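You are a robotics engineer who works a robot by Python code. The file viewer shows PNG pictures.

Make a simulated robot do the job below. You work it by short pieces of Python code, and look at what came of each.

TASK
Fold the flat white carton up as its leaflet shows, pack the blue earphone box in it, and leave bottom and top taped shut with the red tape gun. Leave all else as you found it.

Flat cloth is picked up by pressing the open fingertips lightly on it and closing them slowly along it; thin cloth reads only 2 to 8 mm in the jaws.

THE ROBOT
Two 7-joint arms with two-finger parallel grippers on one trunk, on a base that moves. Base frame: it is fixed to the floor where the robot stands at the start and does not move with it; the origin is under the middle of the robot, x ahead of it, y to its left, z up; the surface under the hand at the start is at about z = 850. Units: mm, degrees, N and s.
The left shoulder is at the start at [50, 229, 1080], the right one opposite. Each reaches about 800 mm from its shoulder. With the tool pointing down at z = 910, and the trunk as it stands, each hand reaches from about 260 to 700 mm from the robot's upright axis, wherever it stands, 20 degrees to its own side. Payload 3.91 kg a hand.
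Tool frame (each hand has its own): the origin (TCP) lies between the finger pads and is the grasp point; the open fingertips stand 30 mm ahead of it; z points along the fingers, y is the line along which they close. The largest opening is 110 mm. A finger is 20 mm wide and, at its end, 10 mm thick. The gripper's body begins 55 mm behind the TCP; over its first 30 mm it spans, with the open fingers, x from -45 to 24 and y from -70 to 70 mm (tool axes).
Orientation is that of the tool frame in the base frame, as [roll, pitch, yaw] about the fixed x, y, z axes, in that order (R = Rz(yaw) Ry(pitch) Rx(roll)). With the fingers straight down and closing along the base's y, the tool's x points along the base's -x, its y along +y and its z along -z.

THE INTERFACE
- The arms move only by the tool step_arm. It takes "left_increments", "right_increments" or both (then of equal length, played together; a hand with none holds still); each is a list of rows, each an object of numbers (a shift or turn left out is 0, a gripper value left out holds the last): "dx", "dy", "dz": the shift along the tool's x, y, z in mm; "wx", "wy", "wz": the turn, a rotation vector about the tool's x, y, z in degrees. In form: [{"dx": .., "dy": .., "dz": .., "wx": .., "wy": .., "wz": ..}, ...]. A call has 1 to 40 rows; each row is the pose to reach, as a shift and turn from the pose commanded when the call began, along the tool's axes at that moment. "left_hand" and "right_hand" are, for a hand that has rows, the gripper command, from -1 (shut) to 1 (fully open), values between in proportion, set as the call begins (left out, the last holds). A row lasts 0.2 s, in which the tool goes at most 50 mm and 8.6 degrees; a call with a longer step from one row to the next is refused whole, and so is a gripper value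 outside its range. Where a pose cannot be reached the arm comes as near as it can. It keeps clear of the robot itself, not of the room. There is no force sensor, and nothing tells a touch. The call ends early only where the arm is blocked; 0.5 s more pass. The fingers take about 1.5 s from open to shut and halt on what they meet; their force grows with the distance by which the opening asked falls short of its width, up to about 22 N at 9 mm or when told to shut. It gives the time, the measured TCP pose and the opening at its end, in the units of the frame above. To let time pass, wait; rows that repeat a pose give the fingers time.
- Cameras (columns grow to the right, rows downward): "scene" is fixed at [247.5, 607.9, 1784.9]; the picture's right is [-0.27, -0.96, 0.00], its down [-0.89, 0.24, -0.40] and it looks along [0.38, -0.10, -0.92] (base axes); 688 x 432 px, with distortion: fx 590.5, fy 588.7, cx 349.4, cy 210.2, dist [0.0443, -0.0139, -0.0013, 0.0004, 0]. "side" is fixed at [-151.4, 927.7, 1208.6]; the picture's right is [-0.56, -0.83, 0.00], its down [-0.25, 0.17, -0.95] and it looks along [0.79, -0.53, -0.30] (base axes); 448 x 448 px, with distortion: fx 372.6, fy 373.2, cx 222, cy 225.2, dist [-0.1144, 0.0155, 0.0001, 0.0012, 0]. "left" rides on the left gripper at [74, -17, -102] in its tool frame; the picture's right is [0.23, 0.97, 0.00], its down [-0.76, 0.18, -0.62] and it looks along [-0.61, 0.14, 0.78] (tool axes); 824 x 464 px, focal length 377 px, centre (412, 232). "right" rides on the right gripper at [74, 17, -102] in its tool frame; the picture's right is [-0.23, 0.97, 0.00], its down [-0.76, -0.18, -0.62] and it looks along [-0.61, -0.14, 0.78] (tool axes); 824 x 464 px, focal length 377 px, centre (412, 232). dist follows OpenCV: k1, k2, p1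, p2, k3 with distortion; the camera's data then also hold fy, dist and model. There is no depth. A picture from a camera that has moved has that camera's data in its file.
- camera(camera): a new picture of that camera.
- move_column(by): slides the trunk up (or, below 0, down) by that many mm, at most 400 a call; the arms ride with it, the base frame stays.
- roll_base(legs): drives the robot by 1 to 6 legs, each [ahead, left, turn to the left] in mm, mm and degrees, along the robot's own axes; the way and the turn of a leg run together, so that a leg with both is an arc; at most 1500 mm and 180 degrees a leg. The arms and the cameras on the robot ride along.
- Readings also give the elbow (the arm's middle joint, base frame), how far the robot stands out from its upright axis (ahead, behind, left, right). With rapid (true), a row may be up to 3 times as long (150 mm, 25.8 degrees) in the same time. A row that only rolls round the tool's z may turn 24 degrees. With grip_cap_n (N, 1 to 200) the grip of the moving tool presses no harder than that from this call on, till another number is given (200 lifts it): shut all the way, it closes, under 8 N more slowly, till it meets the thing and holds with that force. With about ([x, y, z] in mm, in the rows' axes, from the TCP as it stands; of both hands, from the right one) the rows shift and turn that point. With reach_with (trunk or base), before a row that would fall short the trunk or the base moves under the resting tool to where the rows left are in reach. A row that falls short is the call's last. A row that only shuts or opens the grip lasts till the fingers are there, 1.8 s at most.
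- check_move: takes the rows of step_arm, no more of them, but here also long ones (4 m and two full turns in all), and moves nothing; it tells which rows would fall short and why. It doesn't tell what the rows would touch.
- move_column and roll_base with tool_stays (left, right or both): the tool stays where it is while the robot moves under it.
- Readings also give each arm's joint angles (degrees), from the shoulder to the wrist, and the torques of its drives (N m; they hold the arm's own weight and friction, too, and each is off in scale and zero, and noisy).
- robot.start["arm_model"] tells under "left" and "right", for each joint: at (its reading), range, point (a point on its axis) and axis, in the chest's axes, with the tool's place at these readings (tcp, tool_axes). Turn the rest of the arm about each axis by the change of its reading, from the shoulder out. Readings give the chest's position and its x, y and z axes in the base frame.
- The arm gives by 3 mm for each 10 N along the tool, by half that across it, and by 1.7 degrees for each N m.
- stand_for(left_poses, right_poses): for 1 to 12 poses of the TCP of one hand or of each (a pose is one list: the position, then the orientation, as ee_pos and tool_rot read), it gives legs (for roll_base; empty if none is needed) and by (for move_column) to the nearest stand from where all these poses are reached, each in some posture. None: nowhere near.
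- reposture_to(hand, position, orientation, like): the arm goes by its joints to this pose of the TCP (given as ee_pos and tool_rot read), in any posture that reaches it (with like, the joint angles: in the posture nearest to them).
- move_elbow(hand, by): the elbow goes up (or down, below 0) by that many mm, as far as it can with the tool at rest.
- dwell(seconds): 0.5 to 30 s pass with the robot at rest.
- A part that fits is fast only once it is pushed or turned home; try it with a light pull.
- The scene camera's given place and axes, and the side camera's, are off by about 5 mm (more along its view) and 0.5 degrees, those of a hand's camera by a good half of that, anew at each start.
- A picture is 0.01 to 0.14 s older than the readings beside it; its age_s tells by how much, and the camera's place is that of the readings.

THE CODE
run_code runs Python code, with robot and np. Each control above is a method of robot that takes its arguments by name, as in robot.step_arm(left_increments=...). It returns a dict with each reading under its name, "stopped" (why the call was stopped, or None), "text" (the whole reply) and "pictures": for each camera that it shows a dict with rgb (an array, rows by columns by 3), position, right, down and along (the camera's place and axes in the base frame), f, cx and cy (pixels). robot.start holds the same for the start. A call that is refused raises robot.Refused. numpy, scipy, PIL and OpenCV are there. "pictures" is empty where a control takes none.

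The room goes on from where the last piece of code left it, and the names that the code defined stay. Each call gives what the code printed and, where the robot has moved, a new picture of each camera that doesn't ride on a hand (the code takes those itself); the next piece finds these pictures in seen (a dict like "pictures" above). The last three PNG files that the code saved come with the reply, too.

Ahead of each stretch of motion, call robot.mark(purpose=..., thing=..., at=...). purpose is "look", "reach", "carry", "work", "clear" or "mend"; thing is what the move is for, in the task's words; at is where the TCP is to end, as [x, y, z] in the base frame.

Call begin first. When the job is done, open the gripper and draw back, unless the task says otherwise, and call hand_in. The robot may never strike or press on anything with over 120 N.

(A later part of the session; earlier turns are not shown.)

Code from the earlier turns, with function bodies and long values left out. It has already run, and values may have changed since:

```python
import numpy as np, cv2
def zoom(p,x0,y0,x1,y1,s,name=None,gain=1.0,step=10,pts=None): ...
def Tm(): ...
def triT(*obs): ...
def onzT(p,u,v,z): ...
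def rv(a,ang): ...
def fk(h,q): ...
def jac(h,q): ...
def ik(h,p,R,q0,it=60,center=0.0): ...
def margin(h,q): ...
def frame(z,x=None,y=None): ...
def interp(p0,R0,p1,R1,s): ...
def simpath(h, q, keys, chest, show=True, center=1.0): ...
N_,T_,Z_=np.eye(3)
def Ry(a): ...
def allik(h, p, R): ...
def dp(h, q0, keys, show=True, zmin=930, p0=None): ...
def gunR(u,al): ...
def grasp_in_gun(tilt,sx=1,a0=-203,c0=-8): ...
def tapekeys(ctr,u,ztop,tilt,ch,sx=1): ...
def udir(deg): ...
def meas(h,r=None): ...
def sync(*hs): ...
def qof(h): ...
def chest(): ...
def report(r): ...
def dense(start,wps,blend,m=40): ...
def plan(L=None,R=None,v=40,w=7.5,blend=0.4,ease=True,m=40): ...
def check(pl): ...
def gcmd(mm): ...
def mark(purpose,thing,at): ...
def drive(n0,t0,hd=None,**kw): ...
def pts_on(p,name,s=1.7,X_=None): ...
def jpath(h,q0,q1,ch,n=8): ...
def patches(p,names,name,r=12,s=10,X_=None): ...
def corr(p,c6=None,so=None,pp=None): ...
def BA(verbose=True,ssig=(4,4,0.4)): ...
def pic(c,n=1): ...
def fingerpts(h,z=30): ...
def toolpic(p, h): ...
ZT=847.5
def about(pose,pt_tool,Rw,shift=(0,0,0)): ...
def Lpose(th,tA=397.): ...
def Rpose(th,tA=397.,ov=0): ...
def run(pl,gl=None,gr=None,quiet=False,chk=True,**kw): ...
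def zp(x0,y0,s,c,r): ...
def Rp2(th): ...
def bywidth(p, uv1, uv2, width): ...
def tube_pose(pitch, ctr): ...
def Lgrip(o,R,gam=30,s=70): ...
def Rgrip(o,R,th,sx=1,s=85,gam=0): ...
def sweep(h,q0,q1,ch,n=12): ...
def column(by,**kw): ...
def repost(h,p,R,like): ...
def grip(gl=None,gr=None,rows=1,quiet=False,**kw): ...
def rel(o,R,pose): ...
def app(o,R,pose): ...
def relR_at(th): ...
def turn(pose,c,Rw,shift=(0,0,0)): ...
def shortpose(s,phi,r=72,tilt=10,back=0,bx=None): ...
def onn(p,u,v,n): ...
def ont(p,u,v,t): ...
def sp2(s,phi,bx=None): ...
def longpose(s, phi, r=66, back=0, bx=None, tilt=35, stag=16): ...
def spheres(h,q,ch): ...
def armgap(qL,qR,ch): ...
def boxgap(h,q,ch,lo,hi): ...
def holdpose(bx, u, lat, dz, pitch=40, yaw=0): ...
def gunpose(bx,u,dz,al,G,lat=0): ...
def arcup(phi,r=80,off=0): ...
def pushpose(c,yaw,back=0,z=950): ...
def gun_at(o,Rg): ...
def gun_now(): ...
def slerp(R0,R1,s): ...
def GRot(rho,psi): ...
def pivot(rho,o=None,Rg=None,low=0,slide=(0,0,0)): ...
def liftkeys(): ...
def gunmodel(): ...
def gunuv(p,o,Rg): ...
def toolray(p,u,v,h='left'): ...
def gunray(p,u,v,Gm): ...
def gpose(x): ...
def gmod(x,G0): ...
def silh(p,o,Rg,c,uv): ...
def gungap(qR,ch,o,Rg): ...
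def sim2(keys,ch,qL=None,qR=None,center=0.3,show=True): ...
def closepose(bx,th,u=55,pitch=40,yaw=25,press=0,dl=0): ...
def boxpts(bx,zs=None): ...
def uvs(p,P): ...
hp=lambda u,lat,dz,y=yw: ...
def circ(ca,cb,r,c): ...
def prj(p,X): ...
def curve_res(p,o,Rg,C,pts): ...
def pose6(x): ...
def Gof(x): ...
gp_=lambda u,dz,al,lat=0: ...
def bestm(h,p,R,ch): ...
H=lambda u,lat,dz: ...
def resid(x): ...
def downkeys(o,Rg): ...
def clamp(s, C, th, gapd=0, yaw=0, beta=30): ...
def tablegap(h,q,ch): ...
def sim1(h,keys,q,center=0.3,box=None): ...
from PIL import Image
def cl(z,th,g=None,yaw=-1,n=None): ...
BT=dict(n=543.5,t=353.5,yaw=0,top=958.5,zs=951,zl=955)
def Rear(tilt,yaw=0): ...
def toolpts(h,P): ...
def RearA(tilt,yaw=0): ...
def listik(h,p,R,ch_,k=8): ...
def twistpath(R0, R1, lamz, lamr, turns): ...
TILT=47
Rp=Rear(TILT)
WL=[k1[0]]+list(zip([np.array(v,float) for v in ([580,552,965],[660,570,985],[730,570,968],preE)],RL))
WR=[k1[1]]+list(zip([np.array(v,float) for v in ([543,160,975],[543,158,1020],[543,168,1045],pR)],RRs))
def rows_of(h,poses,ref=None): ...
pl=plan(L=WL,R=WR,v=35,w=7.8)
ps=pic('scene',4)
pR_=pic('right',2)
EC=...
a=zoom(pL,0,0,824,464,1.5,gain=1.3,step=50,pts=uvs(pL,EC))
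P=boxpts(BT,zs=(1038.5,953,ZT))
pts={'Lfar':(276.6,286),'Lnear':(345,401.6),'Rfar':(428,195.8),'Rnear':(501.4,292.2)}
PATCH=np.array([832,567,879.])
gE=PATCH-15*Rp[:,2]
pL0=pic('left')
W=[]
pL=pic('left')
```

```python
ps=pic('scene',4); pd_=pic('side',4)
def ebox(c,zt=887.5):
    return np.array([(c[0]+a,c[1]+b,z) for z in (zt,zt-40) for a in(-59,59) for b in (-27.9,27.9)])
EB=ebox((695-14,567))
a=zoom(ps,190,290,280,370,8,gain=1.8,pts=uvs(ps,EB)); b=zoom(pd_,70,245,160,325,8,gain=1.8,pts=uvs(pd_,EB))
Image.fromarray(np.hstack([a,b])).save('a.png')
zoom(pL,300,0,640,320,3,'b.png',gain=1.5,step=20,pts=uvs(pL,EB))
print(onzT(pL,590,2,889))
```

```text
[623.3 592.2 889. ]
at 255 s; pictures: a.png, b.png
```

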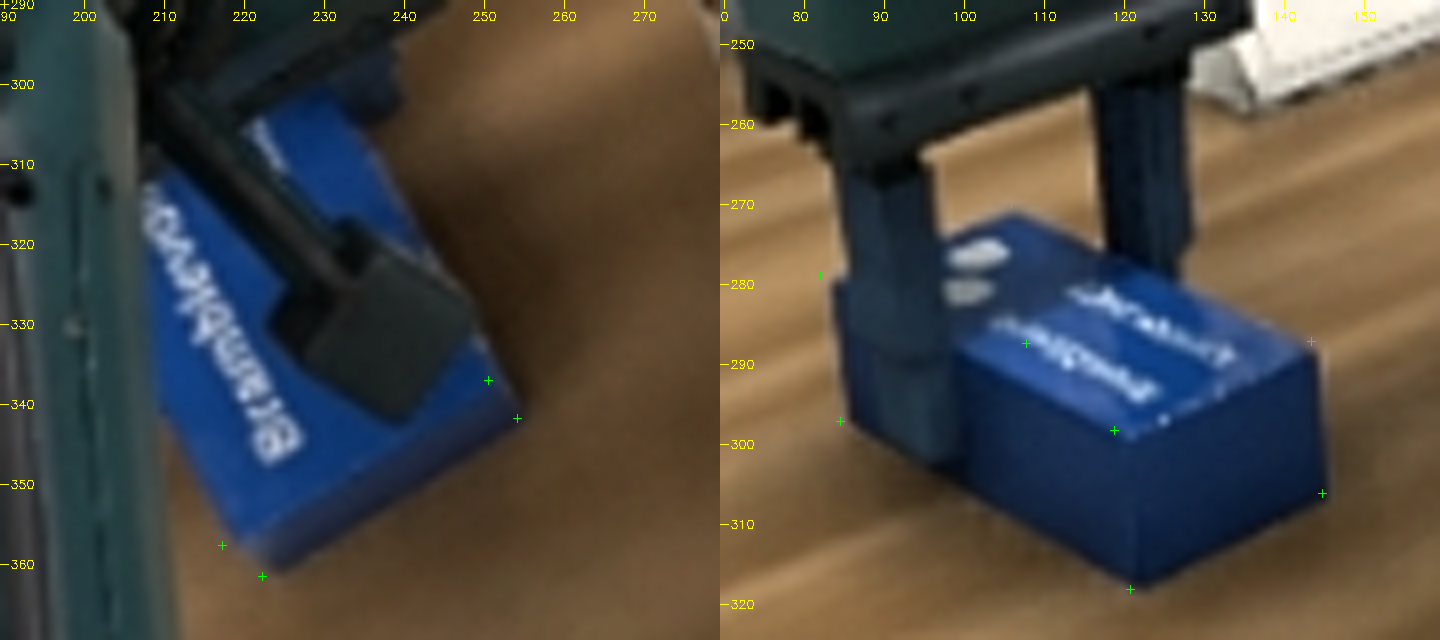

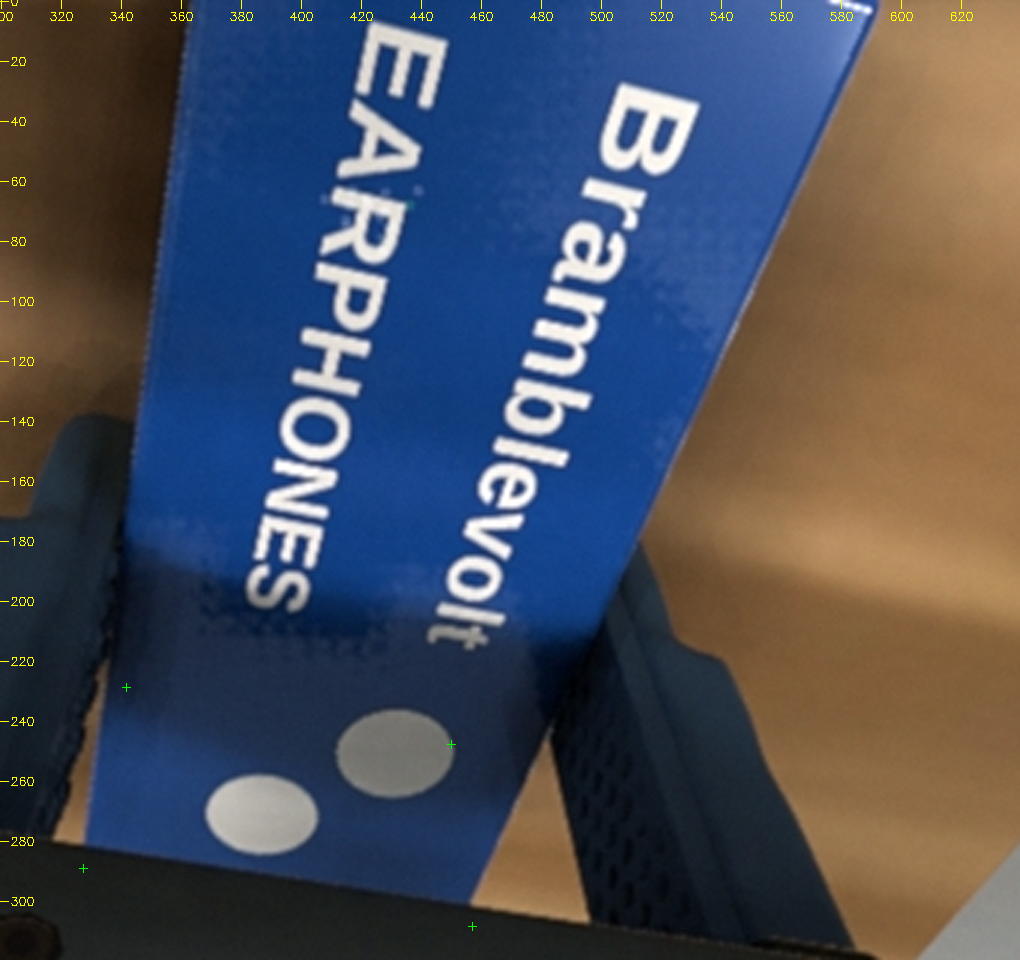

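```python
r=grip(gl=0,grip_cap_n=16)
Rv=Rear(0,-0.5)
W=[((682,565,1000),Rear(0)),((648,530,1094),Rear(0)),((588,395,1102),Rv),((572.5,353.0,1086),Rv)]
r=run(plan(L=W,v=40))
pL=pic('left',2); ps=pic('scene',3); pd_=pic('side',3)
FT=np.array([(631,469.1,1038.5),(629.2,237.1,1038.5),(459.7,469.5,1038.5),(457.4,236.8,1038.5),(544.8,386.6,851),(544.5,316,851),(630,353,1038.5),(458.5,353,1038.5),(630,353,955),(630,353,851)])
zoom(pL,0,0,824,464,1.5,'a.png',gain=1.3,step=50,pts=uvs(pL,FT))
zoom(pd_,120,90,330,330,4,'b.png',gain=1.5,step=20)
```

```text
gaps 55.4 50.2 None
l [ 573.9  353.9 1084.4] z [ 0. -0. -1.] gap 55.4 dev [ 1.4  0.9 -1.6] 0.1 deg 
   q [90, 8, -77, 72, 86, -103, 64] tq [16.46, -0.19, 5.69, 0.82, 0.01, 0.0, 0.06] elb [ 426.  608. 1210.]
r [ 544.   188.9 1048.7] z [-0.    0.17 -0.99] gap 50.2 dev [ 0.5 -1.5 -1.1] 0.3 deg 
   q [72, 39, -59, 98, 84, -103, -36] tq [13.22, 0.75, 6.47, 0.2, -0.06, 0.26, 0.19] elb [ 356.  -52. 1136.]
chest [  67.   357.7 1204.4] base [-42.5, 359.1, 16.5] t 258.4
at 258 s; pictures: scene, side, a.png, b.png
```

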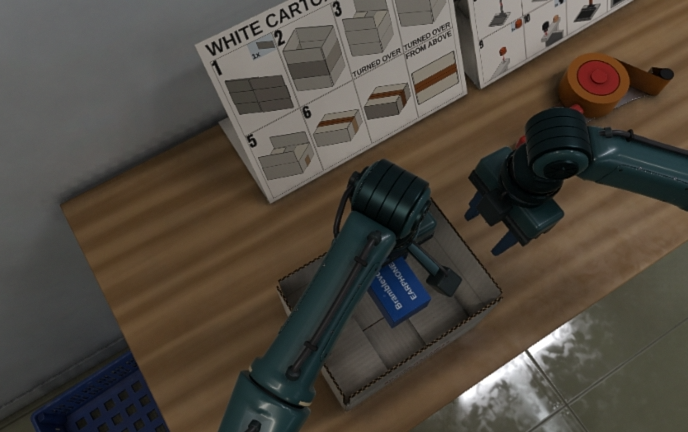

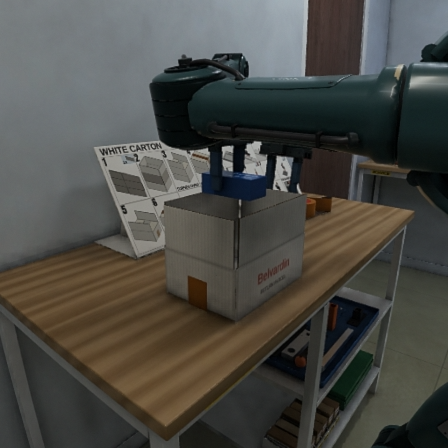

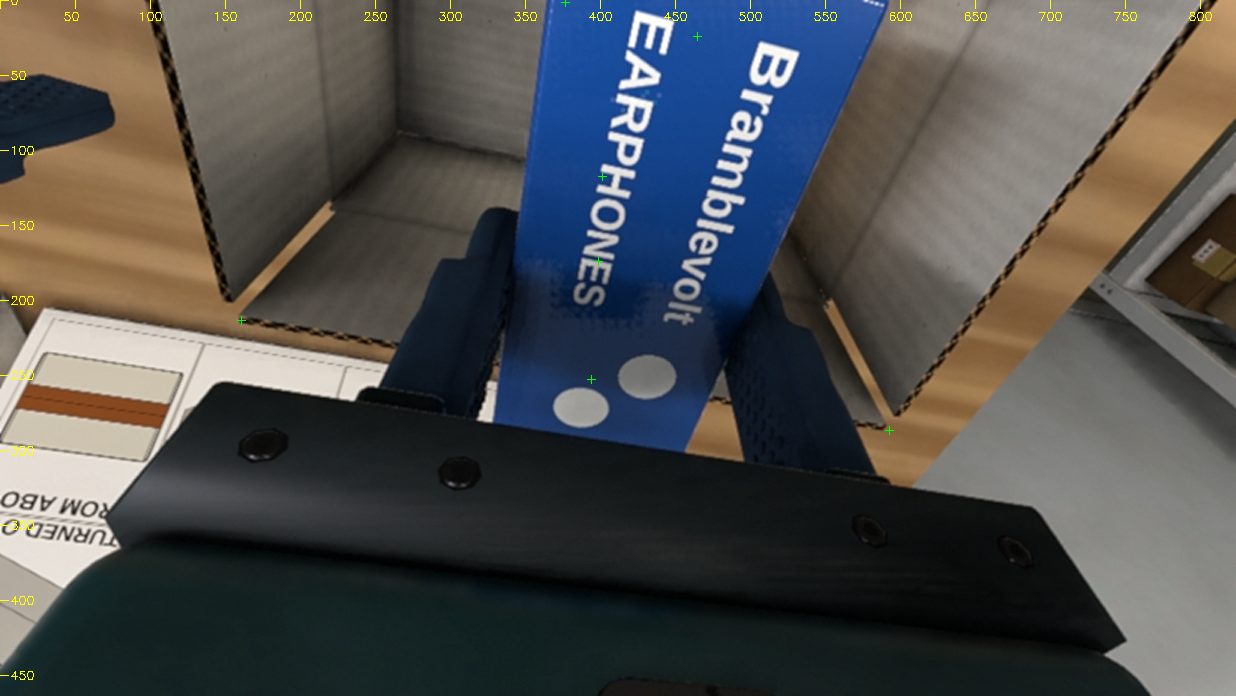

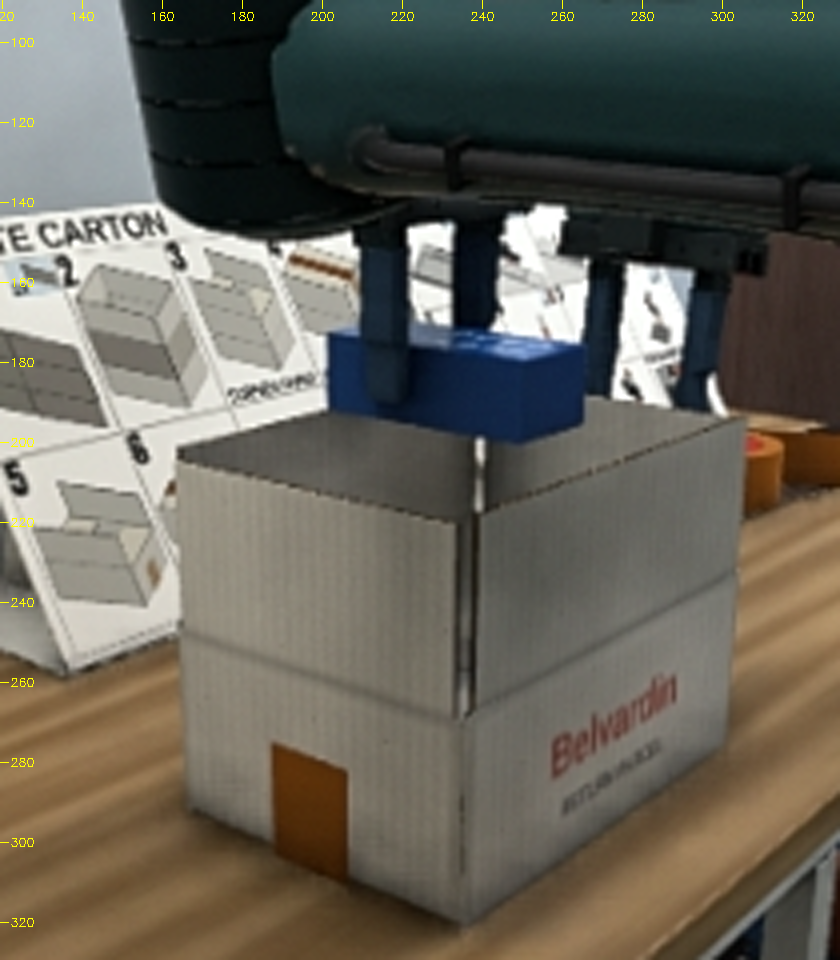

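```python
r=run(plan(L=[((572.5,352.8,905),Rv)],v=22),quiet=True)
r=run(plan(L=[((572.5,352.8,892.5),Rv)],v=6))
pL=pic('left',2); ps=pic('scene',3); pd_=pic('side',3)
zoom(pL,0,0,824,464,1.5,'a.png',gain=1.6,step=50,pts=uvs(pL,FT))
zoom(pd_,120,90,330,330,4,'b.png',gain=1.5,step=20)
```

```text
l [573.3 353.2 895.4] z [ 0. -0. -1.] gap 55.4 dev [0.8 0.4 2.9] 0.1 deg 
   q [73, 8, -86, 69, 74, -86, 61] tq [14.81, -1.56, 4.48, 1.04, -0.18, 0.0, 0.07] elb [ 415.  606. 1113.]
r [ 543.8  188.7 1048.9] z [-0.    0.17 -0.99] gap 50.2 dev [ 0.3 -1.7 -0.9] 0.3 deg 
   q [72, 39, -59, 98, 84, -103, -36] tq [12.53, 0.56, 6.27, 0.57, -0.12, 0.3, 0.25] elb [ 355.  -55. 1133.]
chest [  65.4  357.4 1204.3] base [-42.5, 359.1, 16.5] t 262.0
at 262 s; pictures: scene, side, a.png, b.png
```

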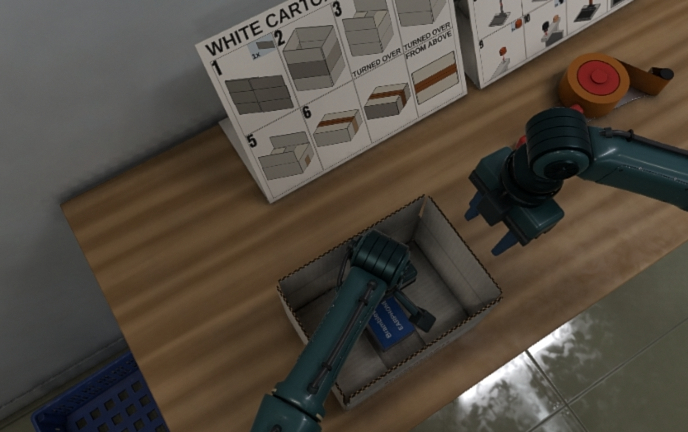

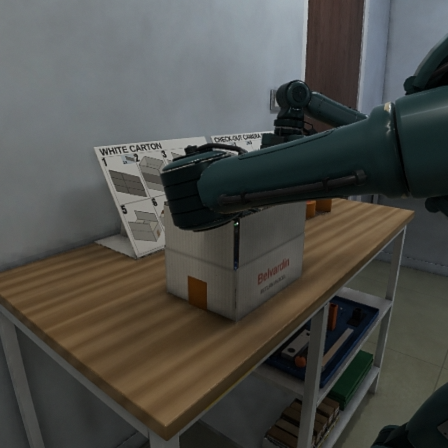

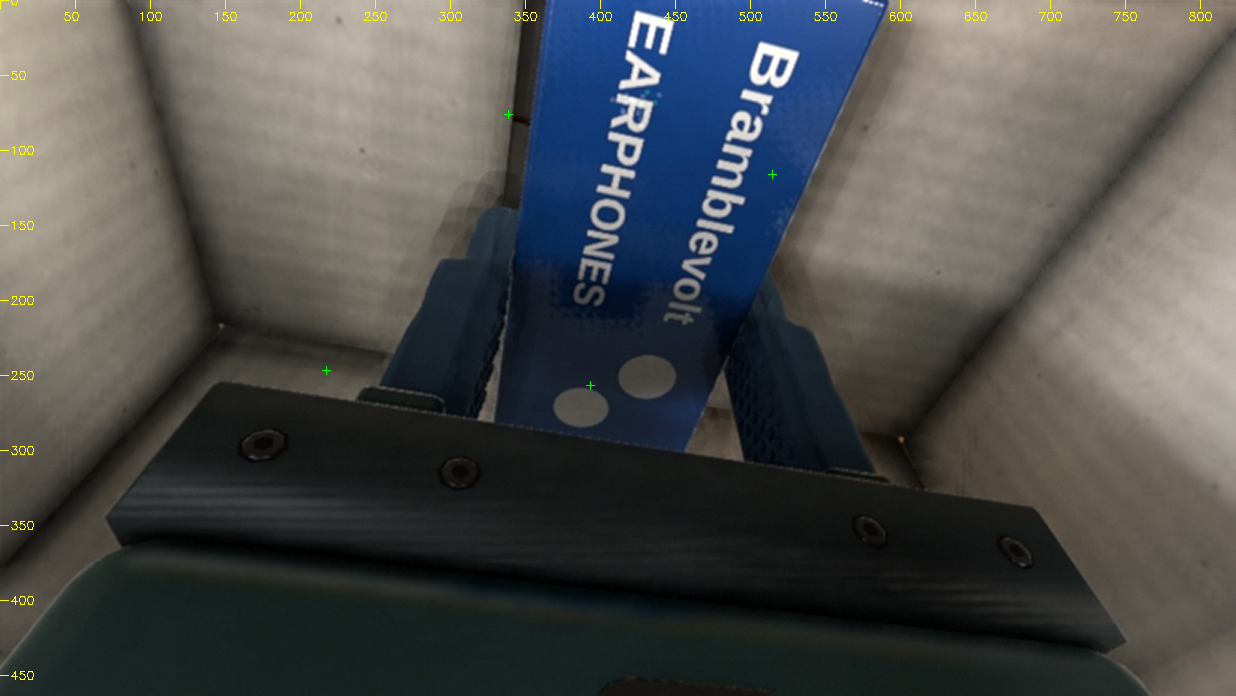

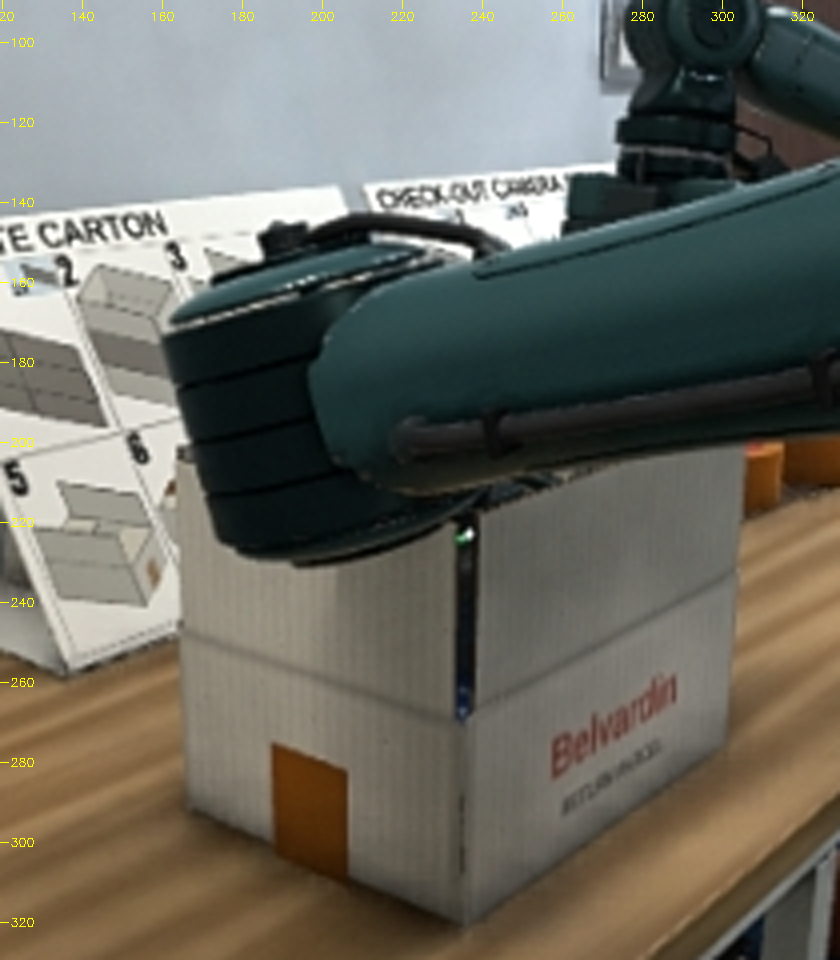

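```python
mark('clear','blue earphone box',(572.5,352.8,1000))
r=grip(gl=70,grip_cap_n=200)
pp,Rs_=shortpose(1,0,back=25,bx=BT)
W=[((572.5,352.8,1000),Rv),((564,368,1084),Rear(0,-25)),((545,492,1094),rv(N_,-6)@Rear(0,-78)),(pp,Rs_)]
pl=plan(L=W,v=32,blend=[0.25,0.35,0.35]); 
print([p.round().astype(int).tolist() for p,R in pl['left']])
k=next(i for i,(p,R) in enumerate(pl['left']) if p[2]>960)
check(pl)
r=run({'left':pl['left'][:k+1]},quiet=True) if False else None
r=run(pl)
ps=pic('scene',4); pL=pic('left',2)
zoom(ps,245,180,520,432,4,'c.png',gain=1.5,pts=uvs(ps,FT[:4]))
zoom(pL,0,0,824,464,1.5,'a.png',gain=1.3,step=50,pts=uvs(pL,FT[:4]))
```

```text
gaps 70.0 50.2 None
[[572, 353, 908], [572, 353, 939], [572, 353, 971], [572, 354, 1002], [569, 358, 1030], [567, 363, 1055], [564, 371, 1072], [562, 384, 1081], [559, 400, 1086], [557, 417, 1088], [554, 434, 1089], [551, 451, 1091], [549, 468, 1091], [546, 484, 1089], [545, 500, 1079], [544, 511, 1059], [544, 516, 1050]]
check (17 rows): every row is in reach
l [ 544.2  515.1 1053.9] z [ 0.   -0.17 -0.98] gap 70.0 dev [-0.1 -1.2  4.1] 0.2 deg 
   q [80, 42, -70, 98, 90, -96, -34] tq [14.21, -0.04, 5.54, 0.54, -0.05, 0.12, 0.06] elb [ 363.  776. 1168.]
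r [ 544.1  188.8 1048.8] z [ 0.    0.17 -0.99] gap 50.2 dev [ 0.6 -1.7 -1. ] 0.4 deg 
   q [72, 39, -59, 98, 84, -103, -36] tq [12.86, 0.15, 6.06, 0.86, -0.08, 0.22, 0.19] elb [ 355.  -54. 1132.]
chest [  65.5  357.  1202.9] base [-42.5, 359.1, 16.5] t 266.6
at 267 s; pictures: scene, side, c.png, a.png
```

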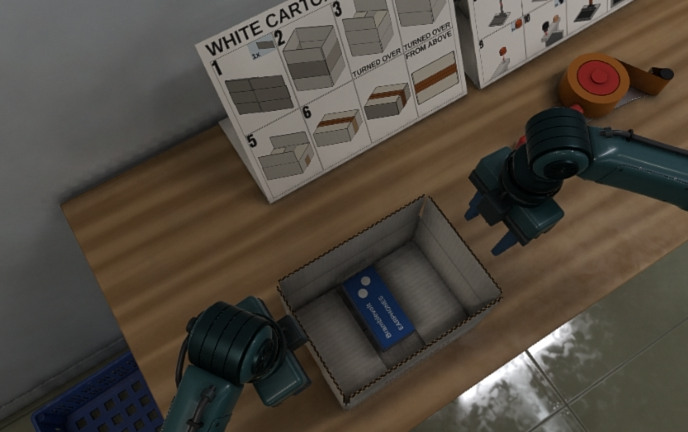

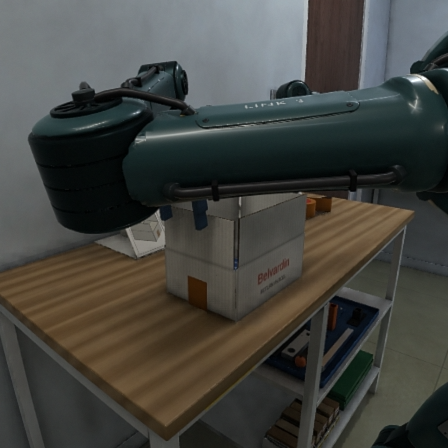

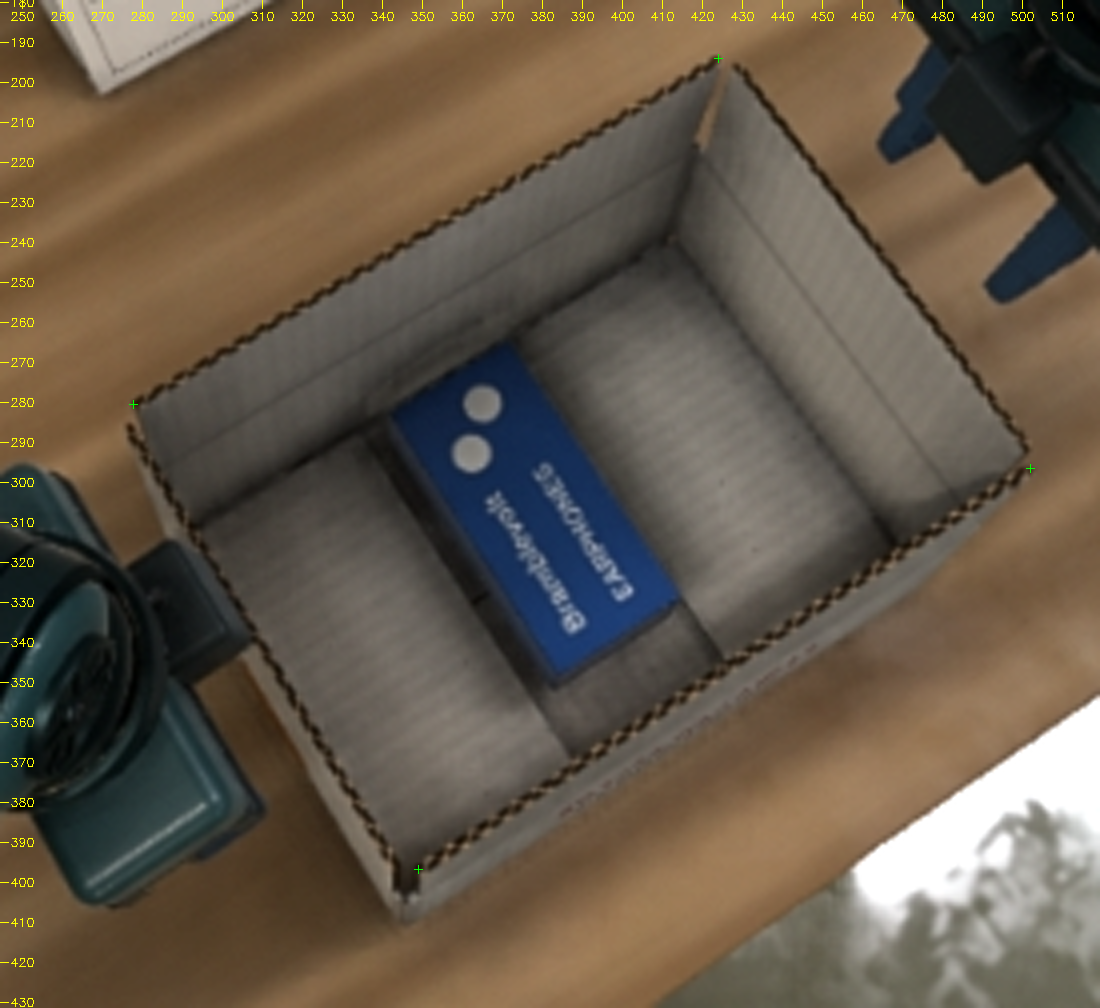

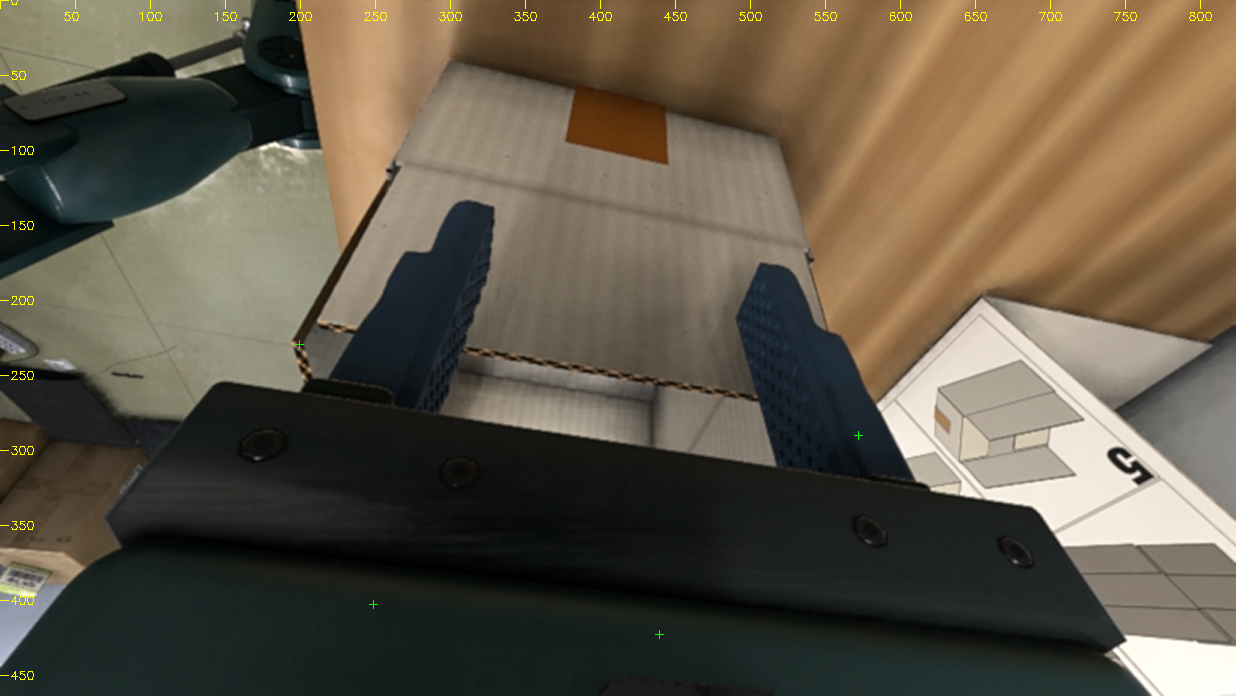

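```python
BT.update(n=544.2,t=353.4)
def shortkeys(s):
    K=[shortpose(s,0,back=2,bx=BT)]+[shortpose(s,a,bx=BT) for a in (15,30,45,60,78,95)]+[sp2(s,a,bx=BT) for a in (110,125,140,155,171)]
    return K
def shortback(s):
    K=[sp2(s,a,bx=BT) for a in (150,125,105)]
    K+=[(K[-1][0]+[0,s*4,50],K[-1][1]),(np.array([BT['n']+s*8,BT['t']+s*62,1078.]),rv(N_,-s*24)@frame(-Z_,x=s*T_))]
    return K
KL,KR=shortkeys(1),shortkeys(-1); BL,BR=shortback(1),shortback(-1)
print([k[0].round().astype(int).tolist() for k in KL+BL])
qL,qR=qof('left'),qof('right')
for a,b in zip(KL+BL,KR+BR):
    qL,e1=ik('left',a[0]-chest(),a[1],qL,it=30); qR,e2=ik('right',b[0]-chest(),b[1],qR,it=30)
    print(armgap(qL,qR,chest())[0],round(margin('left',qL).min()),round(margin('right',qR).min()),end=' | ')
pl=plan(L=KL,R=KR,v=13,w=4,blend=0.45); check(pl)
mark('work','white carton',KL[-1][0])
r=run(pl,gl=50)
pL1=pic('left'); ps1=pic('scene')
mark('clear','white carton',BL[-1][0])
r=run(plan(L=BL,R=BR,v=22,w=4,blend=0.45))
pL=pic('left',2); pR_=pic('right',2)
Image.fromarray(np.vstack([pL['rgb'],pR_['rgb']])).save('hands.png'); Image.fromarray(np.vstack([pL1['rgb'][:,:688],ps1['rgb']])).save('a.png')
```

```text
[[544, 493, 1050], [544, 473, 1048], [544, 455, 1042], [544, 440, 1031], [544, 428, 1016], [544, 419, 996], [544, 417, 980], [544, 417, 966], [544, 421, 952], [544, 429, 941], [544, 438, 932], [544, 452, 927], [544, 435, 935], [544, 421, 952], [544, 416, 970], [544, 420, 1020], [552, 415, 1078]]
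199 20 12 | 158 20 13 | 122 21 13 | 92 22 15 | 67 23 16 | 50 25 18 | 46 27 20 | 46 28 21 | 46 28 21 | 53 27 20 | 65 26 19 | 89 26 19 | 60 26 19 | 46 28 21 | 44 28 21 | 52 23 16 | 81 27 19 | check (18 rows): every row is in reach
l [544.4 451.6 929.1] z [-0.   -0.01 -1.  ] gap 50.3 dev [ 0.2 -0.4  2. ] 0.5 deg 
   q [75, 28, -84, 91, 77, -88, -27] tq [14.07, 1.94, 4.88, 0.89, -0.29, -0.38, -0.1] elb [ 393.  709. 1126.]
r [544.5 256.2 925.7] z [ 0.  0. -1.] gap 50.2 dev [ 0.3  1.4 -1.4] 0.3 deg 
   q [65, 26, -72, 91, 68, -96, -30] tq [13.08, 1.37, 5.87, 0.83, -0.48, -0.53, 0.22] elb [ 377.    6. 1090.]
chest [  65.7  357.2 1202.3] base [-42.5, 359.1, 16.5] t 270.6
l [ 551.6  414.9 1078.9] z [ 0.   -0.41 -0.91] gap 50.3 dev [-0.6 -0.5  0.9] 0.3 deg 
   q [79, 31, -66, 94, 93, -88, -29] tq [14.19, 0.13, 5.83, 1.06, 0.05, 0.29, -0.02] elb [ 388.  728. 1160.]
r [ 535.2  291.2 1077.2] z [ 0.    0.41 -0.91] gap 50.2 dev [-1.  -0.2 -0.8] 0.3 deg 
   q [70, 28, -54, 97, 86, -96, -27] tq [13.38, -0.74, 5.62, 0.69, 0.04, 0.41, 0.15] elb [ 382.   -8. 1121.]
chest [  65.3  357.8 1204.5] base [-42.5, 359.1, 16.5] t 273.0
at 273 s; pictures: scene, side, hands.png, a.png
```

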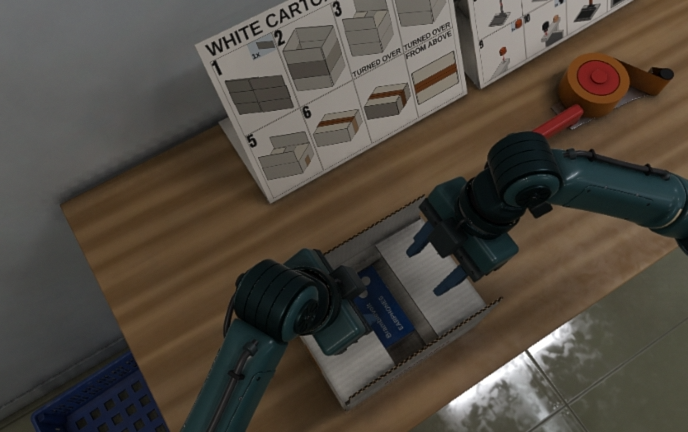

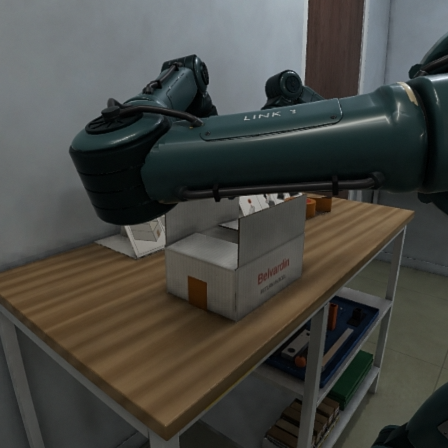

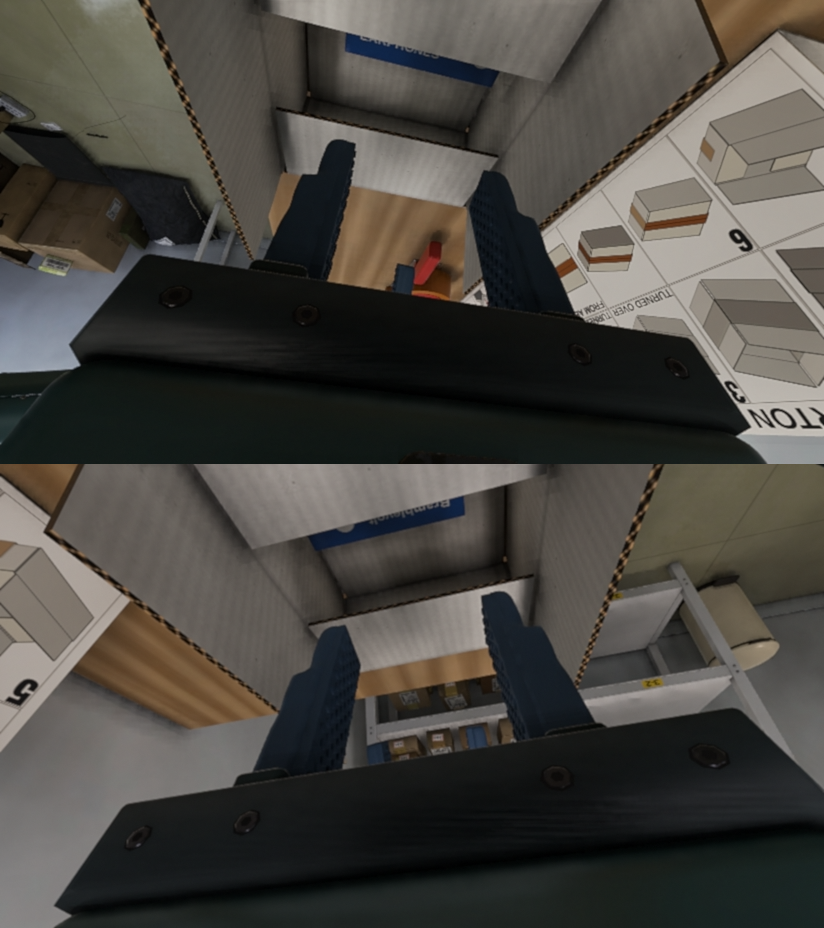

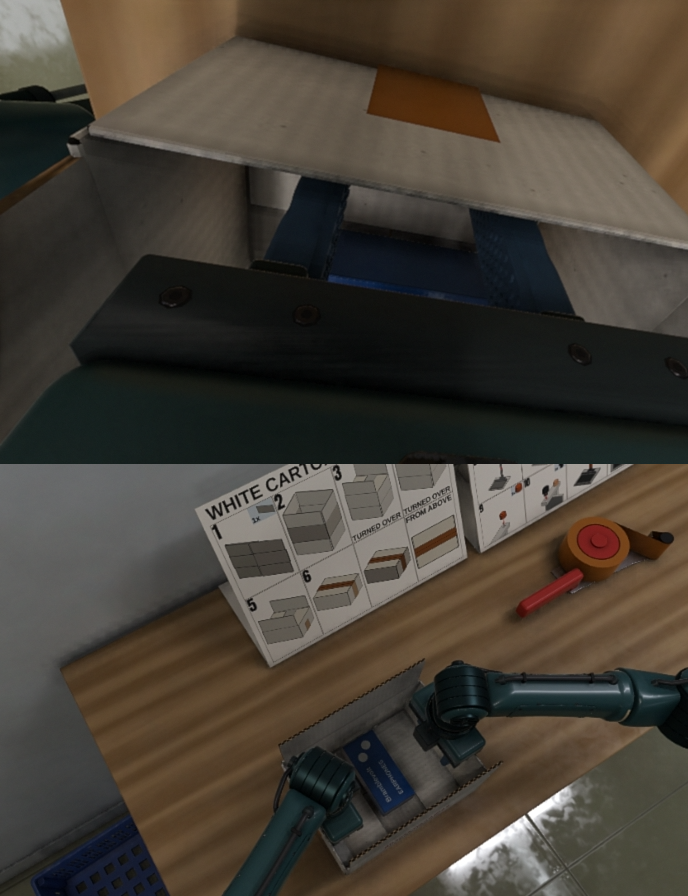

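```python
print('Lfar',triT((pL,548,82),(pR_,310,161)),'Lnear',triT((pL,261,12),(pR_,533,112)))
print('Rfar',triT((pL,498,157),(pR_,254,85)),'Rnear',triT((pL,277,109),(pR_,546,10)))
def longkeys(s,stag=16):
    p0,R0=longpose(s,0,back=16,bx=BT,stag=stag)
    return [(p0+[-s*8,0,32],R0),(p0,R0)],[longpose(s,a,bx=BT,stag=stag) for a in (0,15,30,45,60,75,85,92)]
for stag in (16,8,0):
    (AL,KL),(AR,KR)=longkeys(1,stag),longkeys(-1,stag)
    qL,qR=qof('left'),qof('right'); print('stag',stag)
    for a,b in zip(AL+KL,AR+KR):
        qL,e1=ik('left',a[0]-chest(),a[1],qL,it=30); qR,e2=ik('right',b[0]-chest(),b[1],qR,it=30)
        print(armgap(qL,qR,chest())[0],round(margin('left',qL).min()),round(margin('right',qR).min()),end=' | ')
    print()
print([k[0].round().astype(int).tolist() for k in AL+KL])
```

```text
Lfar (array([624.3, 388.8, 957.4]), [0.6, 0.6]) Lnear (array([464.4, 388.2, 957.7]), [0.0, 0.0])
Rfar (array([624.1, 318. , 957. ]), [0.4, 0.4]) Rnear (array([463.6, 317.8, 956.7]), [1.1, 1.1])
stag 16
136 32 23 | 147 34 21 | 126 35 24 | 108 36 28 | 96 37 31 | 80 38 32 | 61 40 33 | 49 41 34 | 46 42 35 | 45 43 36 | 
stag 8
124 32 23 | 135 34 21 | 114 35 25 | 94 36 28 | 81 37 31 | 73 38 32 | 53 40 33 | 40 41 34 | 36 43 35 | 35 43 36 | 
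stag 0
113 32 24 | 124 35 22 | 101 35 25 | 81 36 29 | 66 37 31 | 59 39 32 | 48 40 33 | 34 42 35 | 29 43 36 | 28 43 36 | 
[[650, 371, 1082], [658, 371, 1050], [642, 371, 1050], [625, 371, 1049], [609, 371, 1043], [595, 371, 1033], [584, 371, 1020], [577, 371, 1004], [574, 371, 993], [573, 371, 985]]
at 273 s; pictures: none, as the robot has not moved
```

```python
(AL,KL),(AR,KR)=longkeys(1,0),longkeys(-1,0)
plA=plan(L=AL,R=AR,v=28,blend=0.35); print([p.round().astype(int).tolist() for p,R in plA['left']])
c=check(plan(L=AL+KL,R=AR+KR,v=25,blend=0.35))
if 'every row is in reach' in c['text']:
    mark('reach','white carton',AL[-1][0])
    r=run(plA,gl=0,gr=0,quiet=True); print(r['left_finger_gap'],r['right_finger_gap'])
    mark('work','white carton',KL[-1][0])
    r=run(plan(L=KL,R=KR,v=13,blend=0.45))
    pL=pic('left',2); pR_=pic('right',2)
    Image.fromarray(np.vstack([pL['rgb'],pR_['rgb']])).save('hands.png')
```

```text
[[563, 410, 1078], [585, 400, 1079], [607, 391, 1080], [629, 381, 1081], [650, 372, 1076], [656, 371, 1058], [658, 371, 1050]]
check (12 rows): every row is in reach
0.0 0.1
l [572.4 372.3 991.9] z [-0.   -0.58 -0.82] gap 0.0 dev [-1.1  1.7  6.9] 0.2 deg 
   q [68, 27, -68, 87, 90, -72, -38] tq [13.13, -0.4, 4.66, 0.81, -0.22, 0.36, -0.1] elb [ 384.  712. 1104.]
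r [514.4 337.7 987.2] z [ 0.    0.58 -0.82] gap 0.1 dev [-0.5  1.5  2.2] 0.4 deg 
   q [55, 29, -56, 101, 80, -78, -30] tq [9.79, 1.1, 4.74, 0.88, -0.48, 0.23, 0.17] elb [ 348.   -6. 1055.]
chest [  65.8  357.8 1202.6] base [-42.5, 359.1, 16.5] t 277.4
at 277 s; pictures: scene, side, hands.png
```

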